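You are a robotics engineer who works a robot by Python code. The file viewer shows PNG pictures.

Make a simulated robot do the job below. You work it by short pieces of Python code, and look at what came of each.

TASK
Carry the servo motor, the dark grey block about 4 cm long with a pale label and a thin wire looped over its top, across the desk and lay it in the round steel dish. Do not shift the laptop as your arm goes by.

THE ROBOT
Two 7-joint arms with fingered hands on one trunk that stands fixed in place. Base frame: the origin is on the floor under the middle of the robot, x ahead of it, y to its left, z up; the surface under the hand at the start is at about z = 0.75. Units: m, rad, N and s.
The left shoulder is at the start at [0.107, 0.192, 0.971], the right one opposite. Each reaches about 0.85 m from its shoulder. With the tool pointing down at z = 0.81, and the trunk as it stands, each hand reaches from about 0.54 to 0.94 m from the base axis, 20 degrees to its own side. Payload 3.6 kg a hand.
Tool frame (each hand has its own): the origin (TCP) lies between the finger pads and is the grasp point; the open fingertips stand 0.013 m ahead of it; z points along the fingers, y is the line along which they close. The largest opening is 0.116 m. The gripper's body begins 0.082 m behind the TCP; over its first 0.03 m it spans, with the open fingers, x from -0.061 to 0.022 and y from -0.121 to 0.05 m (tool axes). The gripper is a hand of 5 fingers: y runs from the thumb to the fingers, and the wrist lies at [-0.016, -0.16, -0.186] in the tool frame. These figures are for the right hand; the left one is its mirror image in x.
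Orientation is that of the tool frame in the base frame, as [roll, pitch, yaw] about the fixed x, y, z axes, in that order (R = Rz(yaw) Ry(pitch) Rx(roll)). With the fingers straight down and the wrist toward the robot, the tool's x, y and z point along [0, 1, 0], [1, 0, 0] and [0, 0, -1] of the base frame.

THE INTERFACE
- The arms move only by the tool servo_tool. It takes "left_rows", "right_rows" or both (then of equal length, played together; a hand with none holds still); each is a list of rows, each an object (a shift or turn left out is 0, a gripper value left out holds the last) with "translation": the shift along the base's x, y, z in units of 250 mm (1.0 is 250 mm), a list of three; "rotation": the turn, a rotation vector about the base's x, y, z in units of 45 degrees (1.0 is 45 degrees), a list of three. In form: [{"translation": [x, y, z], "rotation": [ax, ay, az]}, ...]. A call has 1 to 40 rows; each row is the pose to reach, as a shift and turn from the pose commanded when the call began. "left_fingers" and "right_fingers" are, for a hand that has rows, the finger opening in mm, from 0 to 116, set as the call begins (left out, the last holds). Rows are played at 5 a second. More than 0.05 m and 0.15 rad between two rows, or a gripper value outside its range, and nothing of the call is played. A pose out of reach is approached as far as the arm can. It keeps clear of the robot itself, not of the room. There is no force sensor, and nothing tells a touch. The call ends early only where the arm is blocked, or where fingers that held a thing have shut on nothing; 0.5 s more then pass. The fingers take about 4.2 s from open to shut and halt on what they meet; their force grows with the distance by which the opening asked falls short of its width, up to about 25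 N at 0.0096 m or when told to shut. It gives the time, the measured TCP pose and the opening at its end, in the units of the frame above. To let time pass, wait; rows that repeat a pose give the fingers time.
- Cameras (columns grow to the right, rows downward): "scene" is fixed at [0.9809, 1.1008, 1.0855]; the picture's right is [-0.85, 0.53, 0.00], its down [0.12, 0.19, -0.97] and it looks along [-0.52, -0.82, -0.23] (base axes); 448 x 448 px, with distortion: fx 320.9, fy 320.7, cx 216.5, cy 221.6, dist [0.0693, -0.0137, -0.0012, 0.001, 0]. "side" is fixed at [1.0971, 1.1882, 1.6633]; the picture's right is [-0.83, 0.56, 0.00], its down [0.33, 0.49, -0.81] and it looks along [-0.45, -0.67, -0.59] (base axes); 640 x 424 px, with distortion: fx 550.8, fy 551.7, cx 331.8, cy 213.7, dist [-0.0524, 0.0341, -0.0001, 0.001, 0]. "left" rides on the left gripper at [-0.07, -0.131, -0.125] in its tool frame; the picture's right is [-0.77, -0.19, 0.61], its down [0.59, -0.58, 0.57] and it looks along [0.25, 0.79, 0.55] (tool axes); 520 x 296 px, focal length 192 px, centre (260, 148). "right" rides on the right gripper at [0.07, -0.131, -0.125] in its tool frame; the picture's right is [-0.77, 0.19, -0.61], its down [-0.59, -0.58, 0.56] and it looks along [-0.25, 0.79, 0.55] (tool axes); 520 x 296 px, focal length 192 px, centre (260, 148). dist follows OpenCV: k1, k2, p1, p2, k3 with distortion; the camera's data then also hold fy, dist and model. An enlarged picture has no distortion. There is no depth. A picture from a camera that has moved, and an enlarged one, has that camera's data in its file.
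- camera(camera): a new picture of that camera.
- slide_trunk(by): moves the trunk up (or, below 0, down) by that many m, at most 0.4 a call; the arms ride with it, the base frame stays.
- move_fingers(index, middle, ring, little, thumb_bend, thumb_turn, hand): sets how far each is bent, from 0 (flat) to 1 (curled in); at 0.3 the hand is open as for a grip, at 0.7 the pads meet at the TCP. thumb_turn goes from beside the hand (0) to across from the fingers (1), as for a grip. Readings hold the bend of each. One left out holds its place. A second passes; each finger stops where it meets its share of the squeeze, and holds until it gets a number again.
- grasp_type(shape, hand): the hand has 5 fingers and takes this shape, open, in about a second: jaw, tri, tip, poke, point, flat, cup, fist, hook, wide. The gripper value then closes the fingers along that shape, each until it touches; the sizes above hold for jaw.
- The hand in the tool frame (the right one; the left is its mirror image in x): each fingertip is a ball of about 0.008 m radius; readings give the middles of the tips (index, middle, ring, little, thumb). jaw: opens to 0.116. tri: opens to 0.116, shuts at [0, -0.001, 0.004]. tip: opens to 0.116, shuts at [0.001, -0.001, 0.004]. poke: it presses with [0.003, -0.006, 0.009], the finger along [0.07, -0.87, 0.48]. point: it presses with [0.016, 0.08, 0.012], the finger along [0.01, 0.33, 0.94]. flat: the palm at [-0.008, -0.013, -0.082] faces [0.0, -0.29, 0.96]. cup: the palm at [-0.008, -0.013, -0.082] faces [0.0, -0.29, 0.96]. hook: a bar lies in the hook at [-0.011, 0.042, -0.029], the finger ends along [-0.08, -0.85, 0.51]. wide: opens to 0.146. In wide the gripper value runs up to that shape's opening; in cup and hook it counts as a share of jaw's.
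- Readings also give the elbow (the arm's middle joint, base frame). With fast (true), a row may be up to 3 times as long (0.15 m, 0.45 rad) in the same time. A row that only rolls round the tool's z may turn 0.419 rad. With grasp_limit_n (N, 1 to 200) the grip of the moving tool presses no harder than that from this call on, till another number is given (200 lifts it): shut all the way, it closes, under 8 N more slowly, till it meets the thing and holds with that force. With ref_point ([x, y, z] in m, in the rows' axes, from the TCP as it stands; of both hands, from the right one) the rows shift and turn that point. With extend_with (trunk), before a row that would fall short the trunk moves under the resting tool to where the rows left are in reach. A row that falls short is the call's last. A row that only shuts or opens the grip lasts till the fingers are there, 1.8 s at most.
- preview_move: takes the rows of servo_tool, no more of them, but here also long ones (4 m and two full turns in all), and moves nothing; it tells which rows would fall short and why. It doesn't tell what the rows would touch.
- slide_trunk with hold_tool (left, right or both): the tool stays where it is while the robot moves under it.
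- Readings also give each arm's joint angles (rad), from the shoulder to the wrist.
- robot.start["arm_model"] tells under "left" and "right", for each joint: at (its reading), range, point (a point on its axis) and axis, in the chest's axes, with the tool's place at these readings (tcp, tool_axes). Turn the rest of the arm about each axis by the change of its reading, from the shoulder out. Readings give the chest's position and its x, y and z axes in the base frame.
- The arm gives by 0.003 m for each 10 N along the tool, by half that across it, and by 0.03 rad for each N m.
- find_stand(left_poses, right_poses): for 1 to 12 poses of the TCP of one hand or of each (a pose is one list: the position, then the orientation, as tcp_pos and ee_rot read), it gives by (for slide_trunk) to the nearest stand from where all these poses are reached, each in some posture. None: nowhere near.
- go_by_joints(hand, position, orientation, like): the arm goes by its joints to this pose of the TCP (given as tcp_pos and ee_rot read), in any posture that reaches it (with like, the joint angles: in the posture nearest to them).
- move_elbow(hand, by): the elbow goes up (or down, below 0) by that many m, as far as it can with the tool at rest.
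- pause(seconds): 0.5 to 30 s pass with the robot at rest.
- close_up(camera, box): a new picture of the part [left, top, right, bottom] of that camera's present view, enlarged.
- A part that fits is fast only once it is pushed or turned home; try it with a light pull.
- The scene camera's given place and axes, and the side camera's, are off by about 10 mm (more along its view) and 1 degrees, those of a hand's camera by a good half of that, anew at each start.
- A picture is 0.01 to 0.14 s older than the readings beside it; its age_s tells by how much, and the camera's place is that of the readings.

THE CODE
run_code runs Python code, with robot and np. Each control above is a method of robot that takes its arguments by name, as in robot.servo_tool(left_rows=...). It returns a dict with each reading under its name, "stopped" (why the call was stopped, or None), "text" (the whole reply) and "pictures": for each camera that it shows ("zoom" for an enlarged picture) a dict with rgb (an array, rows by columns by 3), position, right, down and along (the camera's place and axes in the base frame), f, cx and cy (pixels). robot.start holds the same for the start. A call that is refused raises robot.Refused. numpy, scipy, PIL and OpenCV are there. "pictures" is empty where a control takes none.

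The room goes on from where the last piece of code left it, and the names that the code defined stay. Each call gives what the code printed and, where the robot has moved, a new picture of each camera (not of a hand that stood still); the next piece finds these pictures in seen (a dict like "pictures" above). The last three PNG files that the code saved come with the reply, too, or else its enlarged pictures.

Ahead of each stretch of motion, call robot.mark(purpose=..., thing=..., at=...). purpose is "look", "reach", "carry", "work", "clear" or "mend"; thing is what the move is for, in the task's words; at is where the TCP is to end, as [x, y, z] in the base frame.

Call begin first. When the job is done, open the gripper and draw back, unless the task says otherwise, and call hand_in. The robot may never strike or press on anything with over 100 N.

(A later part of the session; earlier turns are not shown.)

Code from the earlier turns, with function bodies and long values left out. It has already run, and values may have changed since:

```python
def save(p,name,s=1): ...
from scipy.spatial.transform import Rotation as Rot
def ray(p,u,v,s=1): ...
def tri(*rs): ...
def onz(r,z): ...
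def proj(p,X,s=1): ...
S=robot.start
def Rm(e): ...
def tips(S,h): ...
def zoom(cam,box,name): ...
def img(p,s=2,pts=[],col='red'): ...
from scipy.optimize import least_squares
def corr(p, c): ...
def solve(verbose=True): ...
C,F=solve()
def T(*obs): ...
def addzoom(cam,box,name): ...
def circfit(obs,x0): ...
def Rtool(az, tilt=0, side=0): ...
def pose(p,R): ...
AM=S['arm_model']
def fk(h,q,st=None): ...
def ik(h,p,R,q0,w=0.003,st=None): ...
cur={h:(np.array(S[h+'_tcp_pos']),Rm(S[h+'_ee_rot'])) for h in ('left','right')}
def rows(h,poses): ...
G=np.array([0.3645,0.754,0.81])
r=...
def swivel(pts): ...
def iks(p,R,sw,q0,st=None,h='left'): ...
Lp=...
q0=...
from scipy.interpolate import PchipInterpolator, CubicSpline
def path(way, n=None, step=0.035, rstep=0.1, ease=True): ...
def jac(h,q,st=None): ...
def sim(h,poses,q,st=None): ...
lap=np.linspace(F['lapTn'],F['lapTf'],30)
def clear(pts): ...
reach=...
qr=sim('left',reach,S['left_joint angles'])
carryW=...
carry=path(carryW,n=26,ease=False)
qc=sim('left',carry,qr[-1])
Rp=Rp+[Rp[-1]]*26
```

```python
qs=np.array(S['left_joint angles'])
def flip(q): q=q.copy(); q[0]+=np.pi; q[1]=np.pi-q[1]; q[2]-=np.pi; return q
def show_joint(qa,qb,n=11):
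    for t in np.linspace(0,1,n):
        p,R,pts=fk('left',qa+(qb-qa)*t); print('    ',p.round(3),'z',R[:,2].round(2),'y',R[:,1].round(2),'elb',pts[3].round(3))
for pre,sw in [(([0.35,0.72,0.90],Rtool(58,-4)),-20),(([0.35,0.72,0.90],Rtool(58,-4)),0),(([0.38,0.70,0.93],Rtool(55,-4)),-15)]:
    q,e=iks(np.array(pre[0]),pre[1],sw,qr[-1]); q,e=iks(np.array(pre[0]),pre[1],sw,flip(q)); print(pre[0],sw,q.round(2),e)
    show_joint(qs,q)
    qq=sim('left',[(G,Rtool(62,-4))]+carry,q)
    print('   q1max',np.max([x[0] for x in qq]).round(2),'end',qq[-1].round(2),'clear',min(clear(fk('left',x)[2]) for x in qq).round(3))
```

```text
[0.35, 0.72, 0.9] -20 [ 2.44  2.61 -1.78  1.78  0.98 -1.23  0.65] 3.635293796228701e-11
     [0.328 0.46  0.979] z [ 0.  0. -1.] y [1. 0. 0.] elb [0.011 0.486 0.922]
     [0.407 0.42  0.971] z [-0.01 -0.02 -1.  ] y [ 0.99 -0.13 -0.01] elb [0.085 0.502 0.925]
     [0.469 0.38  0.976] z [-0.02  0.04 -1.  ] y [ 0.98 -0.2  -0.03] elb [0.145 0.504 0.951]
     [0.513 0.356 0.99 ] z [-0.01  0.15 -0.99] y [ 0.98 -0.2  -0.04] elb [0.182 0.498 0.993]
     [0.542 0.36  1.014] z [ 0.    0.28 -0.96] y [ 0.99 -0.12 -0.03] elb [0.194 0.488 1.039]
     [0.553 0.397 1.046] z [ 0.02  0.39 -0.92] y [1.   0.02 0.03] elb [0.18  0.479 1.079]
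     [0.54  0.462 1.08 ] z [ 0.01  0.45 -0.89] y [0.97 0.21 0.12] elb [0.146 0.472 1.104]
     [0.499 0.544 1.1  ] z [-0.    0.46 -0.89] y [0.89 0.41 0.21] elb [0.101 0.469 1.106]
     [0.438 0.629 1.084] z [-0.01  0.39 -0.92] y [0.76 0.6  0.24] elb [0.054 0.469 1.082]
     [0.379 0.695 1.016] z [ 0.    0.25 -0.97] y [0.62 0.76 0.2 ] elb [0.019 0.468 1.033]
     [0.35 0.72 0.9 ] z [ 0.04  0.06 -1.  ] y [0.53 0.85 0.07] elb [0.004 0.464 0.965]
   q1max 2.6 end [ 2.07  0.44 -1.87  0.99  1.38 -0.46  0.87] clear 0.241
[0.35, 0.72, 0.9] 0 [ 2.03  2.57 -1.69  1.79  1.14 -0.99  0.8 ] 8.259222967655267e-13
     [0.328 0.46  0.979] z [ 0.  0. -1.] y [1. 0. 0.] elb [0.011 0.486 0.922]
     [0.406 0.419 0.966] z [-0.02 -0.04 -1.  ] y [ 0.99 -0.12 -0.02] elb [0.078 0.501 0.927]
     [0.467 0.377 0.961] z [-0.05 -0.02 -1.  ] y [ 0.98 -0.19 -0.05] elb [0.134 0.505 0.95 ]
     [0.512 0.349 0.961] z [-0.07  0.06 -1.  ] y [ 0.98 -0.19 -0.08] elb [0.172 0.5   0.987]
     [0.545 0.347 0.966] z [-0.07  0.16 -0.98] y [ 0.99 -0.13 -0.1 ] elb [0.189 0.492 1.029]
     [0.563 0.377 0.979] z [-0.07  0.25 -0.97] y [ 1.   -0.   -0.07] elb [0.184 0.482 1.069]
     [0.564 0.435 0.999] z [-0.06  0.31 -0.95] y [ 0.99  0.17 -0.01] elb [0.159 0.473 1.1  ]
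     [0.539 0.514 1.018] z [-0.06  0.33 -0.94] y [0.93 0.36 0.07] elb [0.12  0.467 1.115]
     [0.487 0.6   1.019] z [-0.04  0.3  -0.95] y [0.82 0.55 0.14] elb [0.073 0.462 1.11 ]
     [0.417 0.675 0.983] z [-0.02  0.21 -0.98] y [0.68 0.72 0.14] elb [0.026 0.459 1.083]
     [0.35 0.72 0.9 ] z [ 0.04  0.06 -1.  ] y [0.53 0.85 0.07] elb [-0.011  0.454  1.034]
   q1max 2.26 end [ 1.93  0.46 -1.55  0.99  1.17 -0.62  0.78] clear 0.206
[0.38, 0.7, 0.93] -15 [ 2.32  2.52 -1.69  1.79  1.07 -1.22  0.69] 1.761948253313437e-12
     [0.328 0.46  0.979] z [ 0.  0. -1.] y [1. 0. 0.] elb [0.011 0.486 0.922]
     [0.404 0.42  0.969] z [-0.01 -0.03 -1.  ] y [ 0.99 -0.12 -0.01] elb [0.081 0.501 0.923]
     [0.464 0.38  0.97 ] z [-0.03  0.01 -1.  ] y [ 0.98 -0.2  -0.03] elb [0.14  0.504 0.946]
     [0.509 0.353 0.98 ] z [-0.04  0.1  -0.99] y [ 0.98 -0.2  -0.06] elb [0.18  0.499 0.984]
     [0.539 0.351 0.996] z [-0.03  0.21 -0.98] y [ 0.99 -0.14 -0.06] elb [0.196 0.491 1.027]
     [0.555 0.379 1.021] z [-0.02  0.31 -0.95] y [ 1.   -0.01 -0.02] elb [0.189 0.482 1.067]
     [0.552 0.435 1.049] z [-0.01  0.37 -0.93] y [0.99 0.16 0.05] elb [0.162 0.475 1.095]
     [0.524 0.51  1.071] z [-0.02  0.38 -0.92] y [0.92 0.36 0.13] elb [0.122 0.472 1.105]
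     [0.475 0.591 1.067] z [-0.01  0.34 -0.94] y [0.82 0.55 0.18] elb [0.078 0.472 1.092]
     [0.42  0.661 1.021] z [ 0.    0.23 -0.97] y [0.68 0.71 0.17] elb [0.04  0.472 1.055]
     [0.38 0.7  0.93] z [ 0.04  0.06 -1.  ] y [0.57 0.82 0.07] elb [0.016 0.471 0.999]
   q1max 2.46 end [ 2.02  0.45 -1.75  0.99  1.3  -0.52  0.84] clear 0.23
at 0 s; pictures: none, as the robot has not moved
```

```python
import time
def rod(a,t):
    K=np.array([[0,-a[2],a[1]],[a[2],0,-a[0]],[-a[1],a[0],0]]); return np.eye(3)+np.sin(t)*K+(1-np.cos(t))*K@K
_m=AM['left']; _P=np.array(_m['point']); _A=np.array(_m['axis']); _A/=np.linalg.norm(_A,axis=1)[:,None]; _at=np.array(_m['at'])
CH=[np.array(S['chest axes']).T,np.array(S['chest position'])]
def fkj(q):
    R=CH[0].copy(); t=CH[1].copy(); pts=np.zeros((7,3)); ax=np.zeros((7,3))
    for i in range(7):
        pts[i]=R@_P[i]+t; ax[i]=R@_A[i]; Ri=rod(_A[i],q[i]-_at[i]); t=R@(_P[i]-Ri@_P[i])+t; R=R@Ri
    p=R@np.array(_m['tcp'])+t
    return p,R@np.array(_m['tool_axes']).T,np.vstack([np.cross(ax,p-pts).T,ax.T]),pts
def sim(poses,q):
    q=np.array(q,float); out=[]
    for p,R in poses:
        for g in (.4,.8,1):
            a,b,J,_=fkj(q); E=R@b.T; w=0.5*np.array([E[2,1]-E[1,2],E[0,2]-E[2,0],E[1,0]-E[0,1]])
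            q=q+g*J.T@np.linalg.solve(J@J.T+1e-6*np.eye(6),np.r_[p-a,w])
        out.append(q.copy())
    return np.array(out)
print('kbd',T(('S0',267,386),('C0',125,297)),T(('sRoll',252,775),('cRoll',398,648)))
rng=np.random.default_rng(0); res=[]; t0=time.time()
while time.time()-t0<25:
    w1=(rng.uniform(.36,.5),rng.uniform(.58,.72),rng.uniform(.87,.93),rng.uniform(20,75),rng.uniform(-5,30),rng.uniform(-20,20))
    w2=(rng.uniform(.45,.72),rng.uniform(.53,.58),rng.uniform(.94,1.0),w1[3]-rng.uniform(-10,30),rng.uniform(-5,35),rng.uniform(-25,25))
    w3=(rng.uniform(max(.6,w2[0]),.82),0.36,rng.uniform(.99,1.08),rng.uniform(-15,min(40,w2[3]+1)),rng.uniform(-5,25),rng.uniform(-20,20))
    W=carryW[:2]+[w1,w2,w3]+[(0.79,0.08,1.0,-12,4)]+carryW[-2:]
    ps=path(W,n=28,ease=False); qq=sim(ps,qr[-1])
    if qq[:,1].max()<2.4 and qq[-1,0]>0: res.append((min(clear(fkj(x)[3]) for x in qq),qq[:,1].max(),W,qq))
    else: res.append((-1,qq[:,0].max(),W,qq))
ok=[r for r in res if r[0]>0]; print(len(res),len(ok))
for r in sorted(ok,key=lambda r:r[1])[:12]: print(round(r[0],3),round(r[1],2),[np.round(w,2).tolist() for w in r[2][2:5]],r[3][-1].round(2))
```

```text
kbd (array([0.8786, 0.6441, 0.8754]), [0.0002, 0.0002]) (array([0.6576, 0.8663, 0.8946]), [0.0009, 0.0009])
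1998 108
0.069 1.34 [[0.36, 0.67, 0.89, 25.33, 24.97, -11.4], [0.71, 0.58, 0.95, 20.87, 33.51, -8.75], [0.77, 0.36, 1.02, -5.11, 17.19, -5.47]] [ 1.61  0.32 -0.79  0.98  0.71 -0.94  0.44]
0.048 1.35 [[0.37, 0.71, 0.89, 25.07, 15.73, -19.97], [0.72, 0.58, 0.94, 21.91, 30.09, -0.85], [0.81, 0.36, 0.99, 21.18, 15.05, 14.58]] [ 1.55  0.24 -0.6   0.98  0.58 -1.    0.34]
0.06 1.39 [[0.45, 0.64, 0.89, 26.63, 28.11, 7.78], [0.7, 0.58, 0.96, 33.44, 31.4, 6.6], [0.74, 0.36, 1.02, 9.17, 13.36, -17.14]] [ 1.6   0.3  -0.75  0.98  0.68 -0.96  0.42]
0.052 1.39 [[0.37, 0.66, 0.91, 39.58, 28.02, -2.96], [0.59, 0.57, 0.97, 45.41, 32.92, -17.96], [0.77, 0.36, 1.02, 37.44, 22.39, -3.72]] [ 1.57  0.27 -0.67  0.98  0.63 -0.98  0.38]
0.076 1.42 [[0.39, 0.67, 0.88, 53.31, 22.59, -6.27], [0.71, 0.56, 0.94, 42.06, 30.47, -5.27], [0.74, 0.36, 1.04, 15.85, 18.18, -2.16]] [ 1.6   0.3  -0.75  0.98  0.68 -0.96  0.42]
0.081 1.45 [[0.37, 0.62, 0.87, 48.69, 29.97, -5.3], [0.66, 0.58, 0.98, 46.66, 30.76, -18.87], [0.69, 0.36, 1.04, 10.68, 3.93, -16.99]] [ 1.61  0.31 -0.78  0.98  0.7  -0.94  0.44]
0.085 1.45 [[0.41, 0.71, 0.91, 31.82, 11.01, -7.58], [0.66, 0.56, 0.94, 37.66, 34.26, -6.2], [0.78, 0.36, 1.03, -8.25, 10.8, -1.85]] [ 1.63  0.33 -0.84  0.98  0.74 -0.92  0.47]
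0.049 1.45 [[0.37, 0.71, 0.88, 46.74, 26.59, 10.66], [0.71, 0.54, 0.96, 50.92, 34.28, -2.79], [0.73, 0.36, 1.06, -8.82, 24.08, 4.03]] [ 1.62  0.33 -0.83  0.98  0.73 -0.93  0.46]
0.059 1.46 [[0.38, 0.7, 0.89, 34.1, 20.72, -10.18], [0.72, 0.53, 0.97, 41.94, 27.8, -11.49], [0.82, 0.36, 1.03, 21.06, 24.48, 8.82]] [ 1.59  0.29 -0.72  0.98  0.66 -0.96  0.41]
0.072 1.48 [[0.46, 0.59, 0.91, 32.25, 10.98, -19.8], [0.72, 0.54, 0.96, 2.85, 31.76, -6.12], [0.77, 0.36, 0.99, 2.68, 15.98, 18.4]] [ 1.6   0.31 -0.76  0.98  0.69 -0.95  0.43]
0.103 1.5 [[0.38, 0.59, 0.92, 24.84, 24.97, -3.03], [0.69, 0.56, 0.99, 30.78, 34.69, 2.12], [0.74, 0.36, 1.03, 26.61, -4.0, 10.71]] [ 1.57  0.27 -0.68  0.98  0.63 -0.98  0.38]
0.077 1.52 [[0.43, 0.66, 0.91, 37.07, 26.07, 2.91], [0.67, 0.54, 0.97, 39.48, 29.9, -10.65], [0.74, 0.36, 1.03, 9.69, 24.95, 19.07]] [ 1.61  0.31 -0.78  0.98  0.7  -0.95  0.44]
at 0 s; pictures: none, as the robot has not moved
```

```python
HP=np.array([[0,0,0.02],[0,0.04,0.01],[0,-0.04,0.01],[0.05,0.04,0],[-0.085,-0.131,-0.11],[0,-0.07,-0.02],[0.06,-0.05,-0.07]])
def handclear(ps):
    X=np.vstack([p+HP@R.T for p,R in ps])
    dl=np.linalg.norm(X[:,None]-lap[None],axis=2).min()
    dr=np.hypot(np.maximum(np.linalg.norm(X[:,:2]-[0.61,0.61],axis=1)-0.10,0),np.maximum(X[:,2]-0.86,0)).min()
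    return dl,dr
def mk(x):
    return carryW[:1]+[(0.367,0.749,0.855,61,5),(x[0],x[1],x[2],x[3],x[4]),(x[5],x[6],x[7],x[8],x[9]),(x[10],0.36,x[11],x[12],x[13]),(0.77,0.10,1.02,-10,4),(0.793,-0.11,0.87,-26,4),(0.795,-0.131,0.777,-28,4)]
def ev(x,q=None):
    ps=path(mk(x),n=30,ease=False); qq=sim(ps,qr[-1] if q is None else q); pts=[fkj(v)[3] for v in qq]
    return dict(q2=qq[:,1].max(),cl=min(clear(p) for p in pts),hc=handclear(ps),ez=min(p[3][2] for p in pts),dq=np.abs(np.diff(qq,axis=0)).max(),qq=qq,ps=ps,pts=pts)
xn=np.array([.45,.66,.915,46,20,.62,.54,.965,33,30,.72,1.06,14,10]); sg=np.array([.04,.02,.015,8,5,.04,.02,.015,8,4,.03,.02,8,6])
def cost(x):
    e=ev(x); return 60*max(0,min(e['q2'],2.2)-1.58)+600*max(0,0.14-e['cl'])+600*max(0,.055-e['hc'][0])+600*max(0,.05-e['hc'][1])+0.5*np.sum(((x-xn)/sg)**2)
best=xn.copy(); bc=cost(best); t0=time.time()
while time.time()-t0<35:
    x=best+sg*rng.normal(size=14)*0.35*(rng.random(14)<.4); c=cost(x)
    if c<bc: best,bc=x,c
e=ev(best); print(best.round(3),bc,{k:np.round(e[k],3) for k in ('q2','cl','hc','ez','dq')})
for (p,R),q,pts in zip(e['ps'],e['qq'],e['pts']): print(p.round(2),q.round(2),pts[3].round(3),round(swivel(pts)),round(clear(pts),3))
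Rp=Rp[:10]+[Rp[-1]]*30
print(robot.preview_move(left_rows=rows('left',reach+e['ps']),right_rows=rows('right',Rp))['text'])
```

```text
[ 0.447  0.658  0.916 46.825 20.     0.62   0.545  0.969 29.369 29.637
  0.72   1.063 12.838 10.904] 37.419658610496455 {'q2': np.float64(3.503), 'cl': np.float64(0.14), 'hc': array([0.071, 0.056]), 'ez': np.float64(0.91), 'dq': np.float64(0.269)}
[0.37 0.75 0.85] [-0.45  1.21  1.14  1.67  0.8  -1.25  0.71] [0.023 0.489 0.919] -23 0.265
[0.38 0.73 0.88] [-0.45  1.2   1.19  1.77  0.79 -1.25  0.72] [0.021 0.489 0.92 ] -25 0.253
[0.41 0.7  0.9 ] [-0.44  1.19  1.17  1.89  0.74 -1.22  0.76] [0.02  0.488 0.914] -25 0.228
[0.44 0.67 0.91] [-0.41  1.19  1.14  1.97  0.69 -1.18  0.8 ] [0.025 0.488 0.91 ] -25 0.203
[0.47 0.64 0.92] [-0.37  1.22  1.1   2.01  0.66 -1.15  0.83] [0.038 0.492 0.913] -24 0.183
[0.5  0.62 0.93] [-0.32  1.28  1.02  2.01  0.62 -1.11  0.88] [0.057 0.497 0.921] -22 0.166
[0.54 0.6  0.94] [-0.26  1.36  0.93  1.98  0.58 -1.06  0.94] [0.079 0.502 0.932] -19 0.152
[0.57 0.58 0.95] [-0.2   1.44  0.82  1.95  0.56 -1.01  1.  ] [0.102 0.505 0.948] -15 0.143
[0.61 0.56 0.96] [-0.13  1.54  0.72  1.9   0.56 -0.95  1.07] [0.125 0.505 0.97 ] -10 0.14
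[0.63 0.53 0.98] [-0.08  1.66  0.64  1.87  0.61 -0.91  1.12] [0.145 0.502 1.   ] -5 0.144
[0.65 0.5  1.  ] [-0.04  1.82  0.58  1.8   0.76 -0.88  1.14] [0.165 0.491 1.044] 3 0.164
[0.67 0.47 1.02] [-0.05  2.    0.55  1.71  0.98 -0.82  1.1 ] [0.185 0.47  1.092] 12 0.194
[0.69 0.44 1.04] [-0.09  2.18  0.56  1.58  1.25 -0.77  1.  ] [0.205 0.441 1.133] 20 0.228
[0.71 0.4  1.06] [-0.16  2.32  0.61  1.44  1.52 -0.76  0.84] [0.227 0.411 1.16 ] 27 0.259
[0.72 0.36 1.06] [-0.23  2.43  0.67  1.34  1.69 -0.77  0.73] [0.247 0.386 1.173] 31 0.28
[0.73 0.32 1.06] [-0.29  2.5   0.73  1.3   1.79 -0.77  0.67] [0.263 0.367 1.178] 34 0.279
[0.74 0.28 1.06] [-0.35  2.57  0.78  1.25  1.86 -0.77  0.62] [0.278 0.348 1.181] 37 0.278
[0.75 0.24 1.05] [-0.4   2.64  0.83  1.21  1.92 -0.77  0.58] [0.293 0.33  1.181] 39 0.277
[0.76 0.2  1.04] [-0.44  2.71  0.87  1.17  1.97 -0.77  0.54] [0.307 0.311 1.18 ] 40 0.277
[0.76 0.16 1.03] [-0.49  2.78  0.92  1.13  2.01 -0.76  0.51] [0.321 0.291 1.176] 42 0.276
[0.77 0.12 1.02] [-0.53  2.85  0.96  1.08  2.04 -0.74  0.48] [0.334 0.271 1.171] 43 0.277
[0.77 0.08 1.01] [-0.57  2.93  0.99  1.04  2.06 -0.72  0.46] [0.346 0.25  1.164] 44 0.278
[0.78 0.04 1.  ] [-0.62  3.    1.02  1.    2.08 -0.69  0.44] [0.357 0.229 1.154] 45 0.279
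[0.78 0.   0.98] [-0.66  3.08  1.04  0.94  2.09 -0.66  0.43] [0.368 0.208 1.142] 46 0.28
[ 0.79 -0.03  0.95] [-0.72  3.16  1.07  0.88  2.1  -0.64  0.41] [0.378 0.185 1.126] 46 0.282
[ 0.79 -0.07  0.93] [-0.78  3.24  1.09  0.81  2.1  -0.61  0.37] [0.387 0.163 1.105] 46 0.284
[ 0.79 -0.09  0.9 ] [-0.85  3.32  1.11  0.72  2.11 -0.58  0.33] [0.394 0.142 1.081] 46 0.286
[ 0.79 -0.11  0.86] [-0.92  3.39  1.12  0.66  2.11 -0.54  0.3 ] [0.399 0.126 1.056] 45 0.287
[ 0.79 -0.13  0.82] [-1.    3.45  1.11  0.6   2.1  -0.48  0.28] [0.402 0.115 1.029] 44 0.286
[ 0.8  -0.13  0.78] [-1.08  3.5   1.11  0.54  2.1  -0.43  0.25] [0.403 0.106 1.001] 43 0.286
left hand would fall short: row 29, 30, 31, 32, 33, 34, 35, 36, 37, 38, 39, 40 (row 29: joint 2 at its end (1 is at the shoulder); short by 0.027 m and 0.035 rad; another posture of the arm reaches the last pose; with extend_with the robot looks for a place from which the rows are in reach)
left fingertips at the last pose, as now bent (base frame): [[0.848, -0.171, 0.777], [0.857, -0.154, 0.777], [0.865, -0.138, 0.782], [0.871, -0.123, 0.802], [0.735, -0.101, 0.768]]
right fingertips at the last pose, as now bent (base frame): [[0.516, -0.458, 0.975], [0.511, -0.477, 0.975], [0.506, -0.494, 0.98], [0.502, -0.509, 1.0], [0.385, -0.433, 0.976]]
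at 0 s; pictures: scene, side
```

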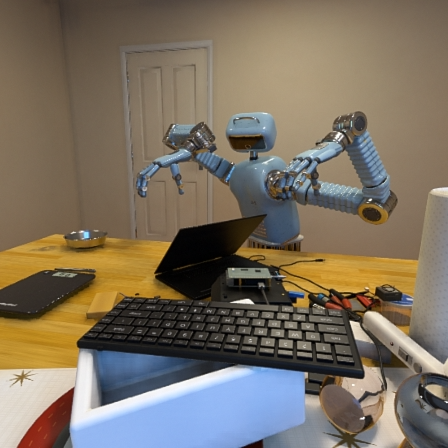

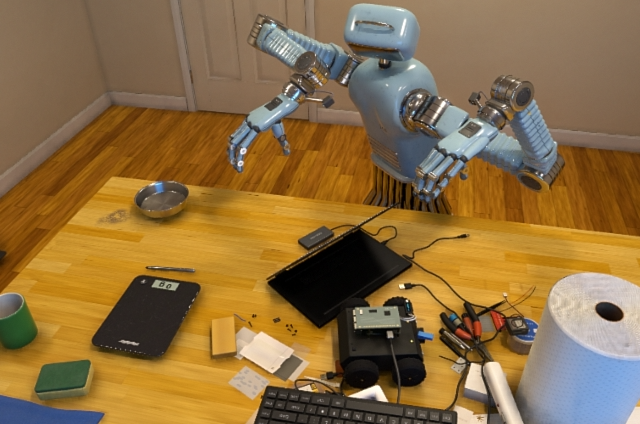

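```python
for r in sorted(ok,key=lambda r:-r[0])[:10]: print(round(r[0],3),round(r[1],2),[np.round(w,2).tolist() for w in r[2][2:5]],r[3][-1].round(2))
# joint move option
def jeval(qa,qb):
    out=[fkj(qa+(qb-qa)*t) for t in np.linspace(0,1,15)]
    P=np.array([o[0] for o in out]); d=(P[-1]-P[0]); d/=np.linalg.norm(d)
    dev=np.linalg.norm(np.cross(P-P[0],d),axis=1).max(); L=np.linalg.norm(np.diff(P,axis=0),axis=1).sum()
    return dev,L/np.linalg.norm(P[-1]-P[0]),P[:,2].min(),min(clear(o[3]) for o in out),handclear([(o[0],o[1]) for o in out])
cand=[]
for a in [(0.37,0.72,0.95,60,4),(0.42,0.68,1.0,55,4),(0.48,0.66,1.0,50,4),(0.48,0.66,1.05,50,4),(0.56,0.6,1.02,40,4),(0.42,0.66,1.08,55,4)]:
    qa=sim(path([carryW[0],(0.366,0.75,0.86,62,4),a],n=10),qr[-1])[-1]
    for b in [(0.66,0.45,1.04,25,4),(0.72,0.3,1.04,10,4),(0.72,0.3,1.1,10,4),(0.76,0.1,1.02,-8,4),(0.66,0.45,1.1,25,4)]:
        qb=np.array([2.3,1.2,-1.6,1.3,1.3,-1,0.7])
        for sw in (0,15,30,45):
            qb,er=iks(np.array(b[:3]),Rtool(b[3],-b[4]),sw,qb)
            if er<1e-3 and qb[0]<2.9: cand.append((jeval(qa,qb),a,b,sw,qa,qb.copy()))
for c in sorted(cand,key=lambda c:c[0][1])[:14]: print(np.round(c[0][:4],3),np.round(c[0][4],3),c[1],c[2],c[3],c[4][:3].round(2),c[5][:3].round(2))
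```

```text
0.169 1.72 [[0.43, 0.71, 0.9, 31.24, -3.32, -12.3], [0.71, 0.58, 0.97, 6.98, 0.46, -19.47], [0.72, 0.36, 1.01, -10.91, 15.7, -9.68]] [ 2.22 -0.08 -0.18 -0.6   1.13 -0.4  -0.66]
0.161 1.78 [[0.37, 0.7, 0.88, 25.94, 17.61, -15.61], [0.71, 0.58, 0.96, 5.75, 0.82, 0.11], [0.71, 0.36, 1.05, -0.23, 24.46, 3.83]] [ 1.81  0.44 -1.28  0.99  1.01 -0.74  0.67]
0.159 1.72 [[0.48, 0.58, 0.9, 30.3, 17.11, -13.48], [0.69, 0.56, 0.98, 1.27, 6.19, -15.18], [0.77, 0.36, 1.03, -5.08, -2.01, -19.01]] [ 1.85  0.45 -1.38  0.99  1.07 -0.7   0.71]
0.152 1.83 [[0.48, 0.63, 0.92, 23.15, 13.51, -14.46], [0.71, 0.56, 0.96, -5.31, -0.99, -2.54], [0.74, 0.36, 1.08, -14.05, 10.83, -11.09]] [ 2.23 -0.06 -0.1  -0.6   1.02 -0.38 -0.63]
0.15 1.69 [[0.39, 0.69, 0.91, 27.71, 15.53, -4.23], [0.71, 0.58, 0.97, 4.44, 5.84, -18.98], [0.8, 0.36, 1.03, -3.97, 17.34, 18.19]] [ 2.19 -0.16 -0.5  -0.6   1.48 -0.49 -0.72]
0.141 1.67 [[0.41, 0.59, 0.89, 26.96, 9.55, 14.69], [0.66, 0.56, 0.98, 7.63, 28.78, -16.19], [0.81, 0.36, 1.07, -3.64, -0.25, 14.21]] [ 1.68  0.38 -0.98  0.98  0.83 -0.87  0.54]
0.141 1.67 [[0.44, 0.62, 0.9, 21.56, -0.65, 6.82], [0.62, 0.56, 0.96, -8.33, 34.23, 9.28], [0.75, 0.36, 1.05, -12.02, -0.95, 8.86]] [ 1.67  0.37 -0.95  0.98  0.81 -0.88  0.52]
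0.141 1.7 [[0.36, 0.59, 0.92, 20.09, 8.95, 10.53], [0.49, 0.56, 0.96, -7.74, 30.61, -2.23], [0.81, 0.36, 1.07, -12.94, 8.44, 16.8]] [ 1.7   0.39 -1.04  0.99  0.86 -0.85  0.56]
0.14 1.85 [[0.38, 0.61, 0.89, 36.05, 21.6, 9.99], [0.7, 0.53, 0.95, 8.98, 16.44, -20.27], [0.78, 0.36, 1.08, 1.82, 0.45, 11.51]] [ 1.67  0.37 -0.97  0.98  0.82 -0.87  0.53]
0.137 1.73 [[0.47, 0.6, 0.88, 26.67, 22.4, -4.68], [0.63, 0.58, 0.94, 7.45, 13.0, -17.81], [0.75, 0.36, 1.07, -14.66, 8.45, 3.53]] [ 1.68  0.38 -0.99  0.98  0.84 -0.87  0.54]
[0.055 1.099 1.009 0.211] [0.092 0.129] (0.42, 0.66, 1.08, 55, 4) (0.66, 0.45, 1.04, 25, 4) 0 [-0.43  1.69  1.57] [ 2.41  1.72 -1.68]
[0.058 1.136 0.993 0.213] [0.087 0.114] (0.48, 0.66, 1.05, 50, 4) (0.66, 0.45, 1.04, 25, 4) 0 [-0.4   1.74  1.36] [ 2.41  1.72 -1.68]
[0.109 1.152 0.968 0.158] [0.037 0.089] (0.42, 0.66, 1.08, 55, 4) (0.72, 0.3, 1.04, 10, 4) 0 [-0.43  1.69  1.57] [ 2.17  1.45 -1.34]
[0.104 1.161 0.954 0.159] [0.026 0.074] (0.48, 0.66, 1.05, 50, 4) (0.72, 0.3, 1.04, 10, 4) 0 [-0.4   1.74  1.36] [ 2.17  1.45 -1.34]
[0.106 1.168 0.922 0.147] [0.008 0.042] (0.48, 0.66, 1.0, 50, 4) (0.72, 0.3, 1.04, 10, 4) 0 [-0.39  1.64  1.26] [ 2.17  1.45 -1.34]
[0.119 1.175 0.913 0.135] [0.014 0.033] (0.42, 0.68, 1.0, 55, 4) (0.72, 0.3, 1.04, 10, 4) 0 [-0.43  1.52  1.4 ] [ 2.17  1.45 -1.34]
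[0.192 1.187 0.816 0.037] [0.027 0.   ] (0.37, 0.72, 0.95, 60, 4) (0.76, 0.1, 1.02, -8, 4) 0 [-0.48  1.35  1.38] [ 2.1   1.06 -1.21]
[0.176 1.19  0.858 0.058] [0.012 0.   ] (0.42, 0.68, 1.0, 55, 4) (0.76, 0.1, 1.02, -8, 4) 0 [-0.43  1.52  1.4 ] [ 2.1   1.06 -1.21]
[0.164 1.196 0.866 0.068] [0.023 0.   ] (0.48, 0.66, 1.0, 50, 4) (0.76, 0.1, 1.02, -8, 4) 0 [-0.39  1.64  1.26] [ 2.1   1.06 -1.21]
[0.143 1.205 0.865 0.111] [0.009 0.   ] (0.37, 0.72, 0.95, 60, 4) (0.72, 0.3, 1.04, 10, 4) 0 [-0.48  1.35  1.38] [ 2.17  1.45 -1.34]
[0.179 1.208 0.855 0.065] [0.023 0.   ] (0.42, 0.68, 1.0, 55, 4) (0.76, 0.1, 1.02, -8, 4) 15 [-0.43  1.52  1.4 ] [ 2.32  1.08 -1.58]
[0.167 1.21  0.861 0.076] [0.02 0.  ] (0.48, 0.66, 1.0, 50, 4) (0.76, 0.1, 1.02, -8, 4) 15 [-0.39  1.64  1.26] [ 2.32  1.08 -1.58]
[0.195 1.215 0.812 0.043] [0.041 0.   ] (0.37, 0.72, 0.95, 60, 4) (0.76, 0.1, 1.02, -8, 4) 15 [-0.48  1.35  1.38] [ 2.32  1.08 -1.58]
[0.089 1.217 0.945 0.164] [0.016 0.066] (0.56, 0.6, 1.02, 40, 4) (0.72, 0.3, 1.04, 10, 4) 0 [-0.4   1.85  1.16] [ 2.17  1.45 -1.34]
at 0 s; pictures: none, as the robot has not moved
```

```python
def mk(x):
    return carryW[:1]+[(0.367,0.749,0.855,60,5),(x[0],x[1],x[2],x[3],x[4]),(x[5],x[6],x[7],x[8],x[9]),(x[10],0.36,x[11],x[12],x[13]),(0.77,0.10,1.01,-18,4),(0.793,-0.11,0.87,-26,4),(0.795,-0.131,0.777,-28,4)]
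xn=np.array([.45,.66,.91,28,14,.67,.56,.965,2,18,.75,1.04,-9,9]); sg=np.array([.04,.025,.015,8,6,.03,.02,.015,6,6,.03,.02,6,6])
def cost(x):
    e=ev(x); 
    return 60*max(0,min(e['q2'],2.2)-1.62)+(30*(2-e['qq'][:,0].max()) if e['q2']>2.2 else 0)+600*max(0,0.15-e['cl'])+600*max(0,.06-e['hc'][0])+600*max(0,.05-e['hc'][1])+0.5*np.sum(((x-xn)/sg)**2)
best=xn.copy(); bc=cost(best); t0=time.time()
while time.time()-t0<30:
    x=best+sg*rng.normal(size=14)*0.35*(rng.random(14)<.4); c=cost(x)
    if c<bc: best,bc=x,c
e=ev(best); print(best.round(3),bc,{k:np.round(e[k],3) for k in ('q2','cl','hc','ez','dq')})
for (p,R),q,pts in zip(e['ps'],e['qq'],e['pts']): print(p.round(2),q.round(2),pts[3].round(3),round(swivel(pts)),round(clear(pts),3))
print(robot.preview_move(left_rows=rows('left',reach+e['ps']),right_rows=rows('right',Rp))['text'])
```

```text
[ 0.412  0.668  0.908 40.853 13.423  0.666  0.56   0.956  3.182 18.288
  0.756  1.044 -8.515  3.113] -3328.5491660869475 {'q2': np.float64(3.061), 'cl': np.float64(0.101), 'hc': array([0.08 , 0.052]), 'ez': np.float64(0.742), 'dq': np.float64(120.835)}
[0.37 0.75 0.85] [-0.45  1.21  1.15  1.67  0.81 -1.24  0.69] [0.022 0.489 0.919] -24 0.267
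[0.38 0.72 0.88] [-0.47  1.18  1.22  1.76  0.86 -1.23  0.63] [0.015 0.487 0.919] -26 0.264
[0.39 0.7  0.9 ] [-0.47  1.15  1.25  1.85  0.89 -1.2   0.58] [0.008 0.483 0.913] -27 0.252
[0.41 0.67 0.91] [-0.46  1.15  1.26  1.91  0.95 -1.15  0.52] [0.009 0.483 0.91 ] -28 0.24
[0.44 0.65 0.92] [-0.43  1.19  1.24  1.88  1.03 -1.09  0.45] [0.022 0.488 0.916] -28 0.23
[0.48 0.63 0.93] [-0.38  1.27  1.17  1.81  1.11 -1.01  0.37] [0.045 0.496 0.926] -26 0.223
[0.53 0.62 0.93] [-0.32  1.36  1.07  1.71  1.21 -0.92  0.29] [0.071 0.502 0.941] -23 0.22
[0.57 0.61 0.94] [-0.24  1.47  0.93  1.59  1.33 -0.82  0.19] [0.1   0.505 0.961] -18 0.22
[0.61 0.59 0.94] [-0.14  1.6   0.75  1.45  1.52 -0.71  0.06] [0.131 0.504 0.987] -12 0.218
[0.65 0.57 0.95] [ 0.03  1.75  0.44  1.33  1.81 -0.59 -0.11] [0.163 0.497 1.023] -1 0.215
[0.68 0.54 0.96] [-2.67  3.06  1.33  1.08  5.12  0.51 -1.84] [0.168 0.347 0.742] 97 0.274
[0.7  0.51 0.98] [ -2.72  -3.75 122.16   2.28  58.32 -18.28  65.07] [0.19 0.46 0.88] -13 0.101
[0.72 0.48 1.  ] [ -3.29  -3.68 123.57   0.44  55.58 -17.9   67.35] [0.082 0.474 0.902] -35 0.298
[0.74 0.44 1.02] [ -1.49  -5.12 127.25  -1.22  53.98 -18.83  80.36] [-0.049  0.436  1.104] 167 0.365
[0.75 0.4  1.04] [ -4.02  -4.13 130.67  -3.06  54.26 -23.41  79.58] [0.111 0.486 1.065] -14 0.266
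[0.76 0.36 1.04] [114.12 -37.12  52.06   1.94  93.32  15.07  57.9 ] [0.33  0.343 0.779] -135 0.139
[0.76 0.31 1.04] [115.07 -37.59  51.16   1.66  90.45  14.41  58.22] [0.444 0.109 1.011] -134 0.281
[0.76 0.27 1.04] [115.18 -37.47  51.51   1.19  90.47  14.28  58.83] [0.445 0.142 1.049] -153 0.272
[0.76 0.23 1.03] [115.17 -37.57  51.5    1.24  90.46  14.27  58.85] [0.441 0.113 1.039] -151 0.286
[0.77 0.18 1.03] [115.17 -37.66  51.49   1.29  90.46  14.26  58.88] [0.435 0.085 1.029] -150 0.3
[0.77 0.14 1.02] [115.16 -37.75  51.48   1.32  90.46  14.23  58.91] [0.427 0.06  1.02 ] -148 0.311
[0.77 0.1  1.01] [115.16 -37.83  51.47   1.32  90.46  14.19  58.95] [0.417 0.039 1.011] -147 0.32
[0.77 0.06 1.  ] [115.15 -37.9   51.47   1.3   90.46  14.14  59.  ] [0.408 0.021 1.001] -146 0.326
[0.78 0.02 0.98] [115.13 -37.96  51.46   1.27  90.46  14.08  59.04] [0.399 0.007 0.991] -145 0.33
[ 0.78 -0.02  0.96] [115.11 -38.02  51.46   1.22  90.46  14.    59.08] [ 0.391 -0.005  0.98 ] -144 0.332
[ 0.79 -0.06  0.93] [115.09 -38.06  51.46   1.17  90.47  13.92  59.11] [ 0.383 -0.014  0.969] -144 0.333
[ 0.79 -0.09  0.9 ] [115.05 -38.1   51.46   1.1   90.47  13.83  59.14] [ 0.378 -0.019  0.956] -144 0.334
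[ 0.79 -0.11  0.86] [115.   -38.13  51.46   1.05  90.49  13.74  59.14] [ 0.373 -0.022  0.941] -145 0.334
[ 0.79 -0.13  0.82] [114.94 -38.15  51.47   1.02  90.51  13.66  59.11] [ 0.368 -0.022  0.923] -147 0.333
[ 0.8  -0.13  0.78] [114.87 -38.16  51.47   0.99  90.54  13.57  59.07] [ 0.365 -0.02   0.905] -148 0.333
every row is in reach
left fingertips at the last pose, as now bent (base frame): [[0.848, -0.171, 0.777], [0.857, -0.154, 0.777], [0.865, -0.138, 0.782], [0.871, -0.123, 0.802], [0.735, -0.101, 0.768]]
right fingertips at the last pose, as now bent (base frame): [[0.516, -0.458, 0.975], [0.511, -0.477, 0.975], [0.506, -0.494, 0.98], [0.502, -0.509, 1.0], [0.385, -0.433, 0.976]]
at 0 s; pictures: scene, side
```

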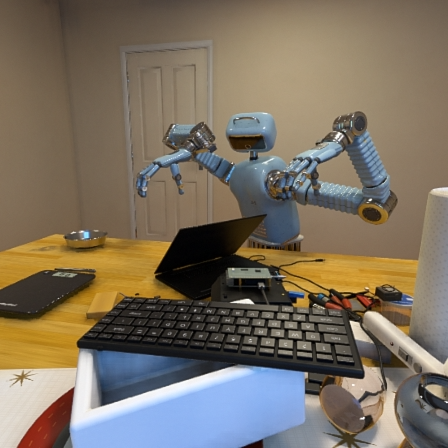

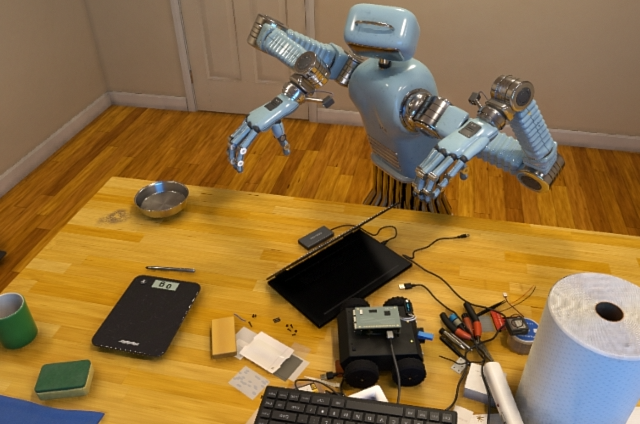

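```python
xn=np.array([.45,.66,.905,28,18,.66,.56,.955,4,26,.76,1.04,-9,12])
def cost(x):
    e=ev(x)
    return 80*max(0,min(e['q2'],2.2)-1.6)+(30*max(0,2-e['qq'][:,0].max()) if e['q2']>2.2 else 0)+30*min(1,max(0,e['dq']-0.4))+600*max(0,0.15-e['cl'])+600*max(0,.06-e['hc'][0])+600*max(0,.05-e['hc'][1])+0.5*np.sum(((x-xn)/sg)**2)
best=xn.copy(); bc=cost(best); print(bc); t0=time.time()
while time.time()-t0<35:
    x=best+sg*rng.normal(size=14)*0.35*(rng.random(14)<.4); c=cost(x)
    if c<bc: best,bc=x,c
e=ev(best); print(best.round(3),bc,{k:np.round(e[k],3) for k in ('q2','cl','hc','ez','dq')})
for (p,R),q,pts in zip(e['ps'],e['qq'],e['pts']): print(p.round(2),q.round(2),pts[3].round(3),round(swivel(pts)),round(clear(pts),3))
print(robot.preview_move(left_rows=rows('left',reach+e['ps']),right_rows=rows('right',Rp))['text'])
```

```text
37.20779648291953
[ 0.429  0.649  0.909 31.487 27.685  0.664  0.566  0.965 -6.586 28.025
  0.785  1.077 -9.623  8.394] 11.802364369251091 {'q2': np.float64(1.598), 'cl': np.float64(0.14), 'hc': array([0.101, 0.051]), 'ez': np.float64(0.868), 'dq': np.float64(0.393)}
[0.37 0.75 0.86] [-0.45  1.21  1.16  1.67  0.82 -1.24  0.69] [0.022 0.489 0.92 ] -24 0.268
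[0.38 0.73 0.88] [-0.46  1.15  1.2   1.79  0.81 -1.18  0.64] [0.008 0.483 0.91 ] -26 0.26
[0.39 0.71 0.89] [-0.46  1.08  1.21  1.89  0.79 -1.09  0.61] [-0.005  0.474  0.894] -28 0.249
[0.4  0.69 0.89] [-0.45  1.01  1.21  1.97  0.8  -0.99  0.55] [-0.014  0.466  0.879] -29 0.238
[0.42 0.66 0.9 ] [-0.44  0.97  1.2   2.01  0.84 -0.87  0.48] [-0.02   0.459  0.868] -30 0.228
[0.44 0.64 0.91] [-0.45  1.01  1.19  1.98  0.98 -0.78  0.37] [-0.016  0.465  0.877] -29 0.222
[0.47 0.63 0.92] [-0.46  1.1   1.16  1.89  1.18 -0.69  0.22] [0.002 0.478 0.898] -25 0.22
[0.51 0.61 0.93] [-0.41  1.22  1.09  1.75  1.42 -0.63  0.  ] [0.032 0.491 0.918] -23 0.222
[0.56 0.6  0.94] [-0.27  1.35  0.96  1.56  1.68 -0.63 -0.27] [0.076 0.501 0.931] -22 0.23
[0.61 0.59 0.95] [-0.03  1.46  0.74  1.37  1.9  -0.67 -0.5 ] [0.126 0.505 0.944] -21 0.233
[0.65 0.58 0.96] [ 0.28  1.54  0.42  1.21  2.05 -0.7  -0.64] [0.172 0.501 0.961] -19 0.219
[0.69 0.55 0.98] [ 0.59  1.6   0.11  1.16  2.05 -0.7  -0.59] [0.204 0.494 0.981] -17 0.203
[0.71 0.52 1.  ] [ 0.98  1.59 -0.21  1.12  1.91 -0.78 -0.45] [0.24  0.483 0.999] -19 0.185
[0.74 0.49 1.03] [ 1.33  1.51 -0.39  1.05  1.7  -0.93 -0.33] [0.282 0.463 1.012] -26 0.159
[0.76 0.45 1.05] [ 1.6   1.39 -0.52  0.94  1.53 -1.08 -0.26] [0.322 0.435 1.032] -32 0.14
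[0.78 0.41 1.07] [ 1.81  1.27 -0.61  0.82  1.42 -1.2  -0.23] [0.354 0.402 1.056] -35 0.145
[0.78 0.36 1.08] [ 1.9   1.19 -0.67  0.81  1.35 -1.26 -0.15] [0.371 0.379 1.07 ] -35 0.155
[0.78 0.31 1.07] [ 1.89  1.17 -0.69  0.94  1.33 -1.28 -0.01] [0.376 0.374 1.066] -32 0.151
[0.78 0.27 1.06] [ 1.88  1.14 -0.71  1.06  1.3  -1.29  0.1 ] [0.382 0.369 1.06 ] -29 0.146
[0.78 0.22 1.05] [ 1.87  1.11 -0.73  1.15  1.28 -1.3   0.21] [0.389 0.361 1.055] -26 0.142
[0.77 0.17 1.04] [ 1.86  1.06 -0.75  1.23  1.25 -1.3   0.3 ] [0.398 0.35  1.049] -24 0.14
[0.77 0.13 1.02] [ 1.86  1.   -0.77  1.29  1.21 -1.29  0.38] [0.409 0.336 1.042] -22 0.14
[0.77 0.08 1.  ] [ 1.85  0.93 -0.8   1.31  1.17 -1.27  0.45] [0.42  0.317 1.036] -20 0.145
[0.77 0.04 0.98] [ 1.86  0.85 -0.84  1.3   1.12 -1.24  0.5 ] [0.431 0.294 1.028] -19 0.155
[ 0.78 -0.    0.96] [ 1.86  0.75 -0.87  1.27  1.07 -1.2   0.53] [0.441 0.267 1.02 ] -18 0.17
[ 0.78 -0.04  0.94] [ 1.86  0.66 -0.91  1.2   1.02 -1.15  0.55] [0.448 0.238 1.011] -17 0.188
[ 0.79 -0.08  0.91] [ 1.85  0.56 -0.94  1.12  0.98 -1.09  0.55] [0.453 0.209 0.998] -17 0.205
[ 0.79 -0.11  0.87] [ 1.82  0.48 -0.97  1.06  0.95 -1.01  0.55] [0.454 0.188 0.98 ] -16 0.216
[ 0.79 -0.12  0.82] [ 1.76  0.43 -1.    1.02  0.9  -0.93  0.56] [0.453 0.178 0.956] -16 0.218
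[ 0.8  -0.13  0.78] [ 1.7   0.39 -1.03  0.99  0.86 -0.85  0.56] [0.45  0.173 0.932] -17 0.22
every row is in reach
left fingertips at the last pose, as now bent (base frame): [[0.848, -0.171, 0.777], [0.857, -0.154, 0.777], [0.865, -0.138, 0.782], [0.871, -0.123, 0.802], [0.735, -0.101, 0.768]]
right fingertips at the last pose, as now bent (base frame): [[0.516, -0.458, 0.975], [0.511, -0.477, 0.975], [0.506, -0.494, 0.98], [0.502, -0.509, 1.0], [0.385, -0.433, 0.976]]
at 0 s; pictures: scene, side
```

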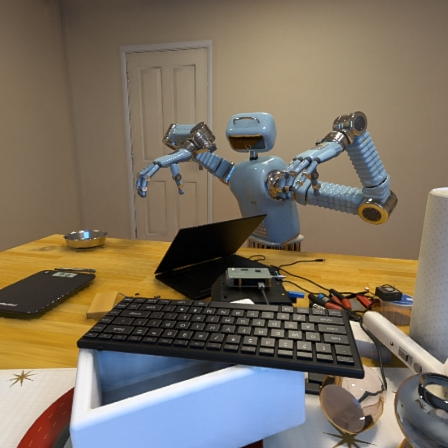

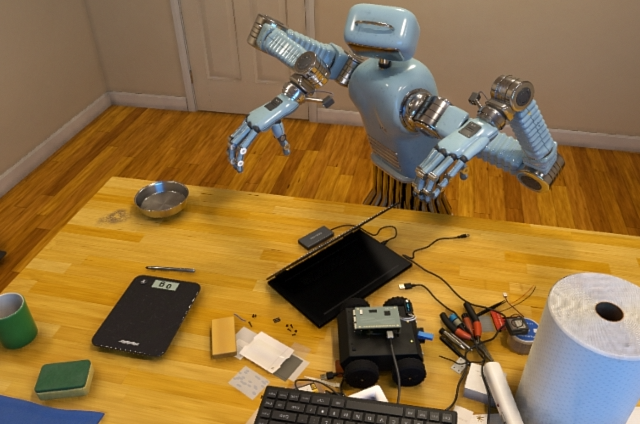

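```python
def go(L=None,R=None,**kw):
    a={}
    if L: a['left_rows']=rows('left',L)
    if R: a['right_rows']=rows('right',R)
    r=robot.servo_tool(**a,**kw)
    if L: cur['left']=(np.array(L[-1][0]),L[-1][1])
    if R: cur['right']=(np.array(R[-1][0]),R[-1][1])
    print(r['text']); return r
pre=(0.359,0.744,0.862,62,3)
L=path([(*cur['left'][0],0,0),(0.338,0.64,0.945,42,2),pre],n=17)
R_=path([(*cur['right'][0],0,0),(0.58,-0.11,0.975,-5,0),(0.53,-0.32,0.975,-10,0)],n=17)
print('pred',sim(L,S['left_joint angles'])[-1].round(3))
robot.mark(purpose='reach',thing='servo motor',at=[0.365,0.755,0.812])
r=go(L,R_,left_fingers=66)
```

```text
pred [-0.456  1.221  1.186  1.676  0.83  -1.315  0.703]
clock: 3.9
left_tcp_pos: [0.357, 0.7441, 0.8601]
left_ee_rot: [3.086, 0.0, 2.656]
left_gripper_width: 0.0666
left_shape: jaw
left_bend: [0.47, 0.47, 0.47, 0.47, 0.47, 0.99]
left_fingertips: [[-0.0082, 0.0406, 0.0049], [0.0103, 0.0414, 0.0037], [0.0266, 0.0419, -0.0008], [0.0437, 0.0436, -0.0168], [0.0001, -0.0423, 0.0053]]
left_joint angles: [-0.454, 1.21, 1.187, 1.691, 0.819, -1.318, 0.709]
left_elbow: [0.0195, 0.4916, 0.9233]
right_tcp_pos: [0.5297, -0.3205, 0.9753]
right_ee_rot: [-3.141, -0.005, 1.401]
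right_gripper_width: 0.1161
right_shape: jaw
right_bend: [0.3, 0.3, 0.3, 0.3, 0.3, 0.98]
right_fingertips: [[0.0094, 0.0658, 0.0047], [-0.0094, 0.0658, 0.0045], [-0.0282, 0.0662, -0.0001], [-0.0436, 0.066, -0.0196], [-0.0001, -0.0669, 0.0043]]
right_joint angles: [2.171, 2.011, -1.337, 2.246, -1.703, 1.293, -2.187]
right_elbow: [0.1516, -0.4817, 1.0806]
left joints allow a turn about the tool's z of: [1.222, -1.047]
right joints allow a turn about the tool's z of: [1.92, -0.524]
trunk travel left (down, up): [-0.165, 0.597]
chest position: [0.0959, -0.0003, 0.9721]
chest axes: [[0.948, 0.0, -0.3183], [0.0, 1.0, -0.0001], [0.3183, 0.0001, 0.948]]
at 4 s; pictures: scene, right, left, side
```

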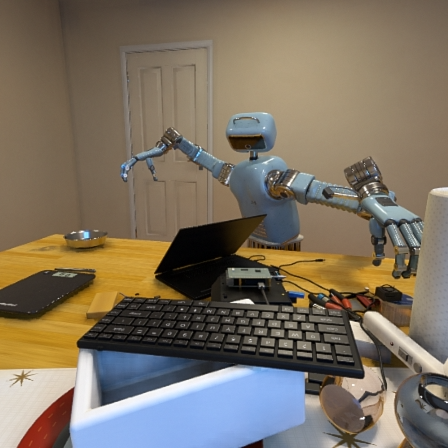

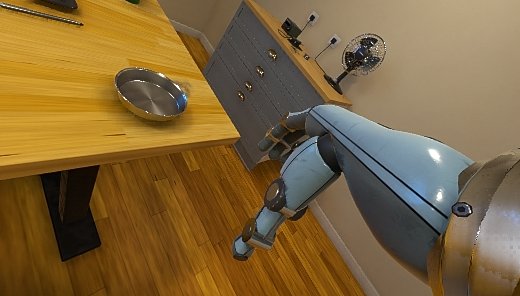

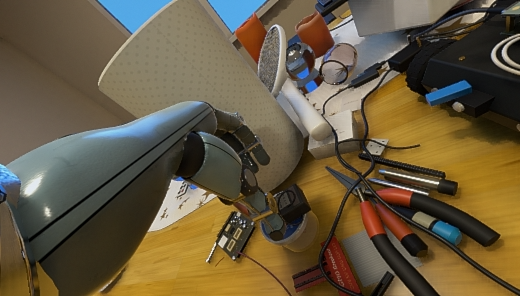

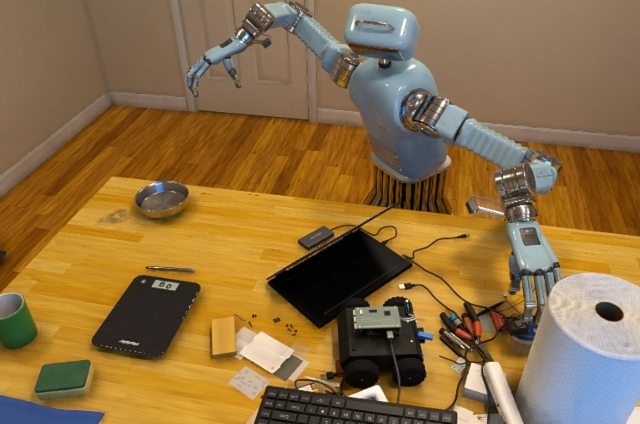

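```python
S1=r; t1=tips(S1,'left'); print(t1.round(4))
cs=np.array([[0.3731,0.7318,0.814],[0.3417,0.7494,0.8145],[0.3552,0.7758,0.814],[0.3883,0.7591,0.814],[0.3871,0.7591,0.7963],F['brownA'],F['brownD']])
for n,(cam,box) in zip(('1','2','3'),(('left',[215,140,373,230]),('scene',[355,240,430,315]),('side',[470,280,576,350]))):
    q=addzoom(cam,box,'p'+n); img(q,2,list(t1)+list(cs)).save('z'+n+'.png'); print([proj(q,X,2).round().tolist() for X in list(t1)+list(cs)])
```

```text
[[0.3833 0.7764 0.8575]
 [0.3673 0.7856 0.8587]
 [0.353  0.7935 0.8632]
 [0.3382 0.8022 0.8793]
 [0.3373 0.7071 0.8525]]
[[332.0, 133.0], [248.0, 185.0], [165.0, 220.0], [34.0, 222.0], [417.0, 576.0], [594.0, 402.0], [417.0, 505.0], [381.0, 378.0], [539.0, 270.0], [583.0, 323.0], [569.0, 393.0], [523.0, 287.0]]
[[503.0, 417.0], [615.0, 410.0], [715.0, 383.0], [831.0, 290.0], [276.0, 278.0], [261.0, 557.0], [460.0, 553.0], [564.0, 625.0], [356.0, 632.0], [349.0, 727.0], [287.0, 558.0], [371.0, 620.0]]
[[653.0, 474.0], [766.0, 463.0], [869.0, 437.0], [995.0, 364.0], [513.0, 135.0], [439.0, 460.0], [643.0, 446.0], [710.0, 578.0], [500.0, 599.0], [485.0, 665.0], [463.0, 468.0], [518.0, 582.0]]
at 4 s; pictures: z1.png, z2.png, z3.png
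```

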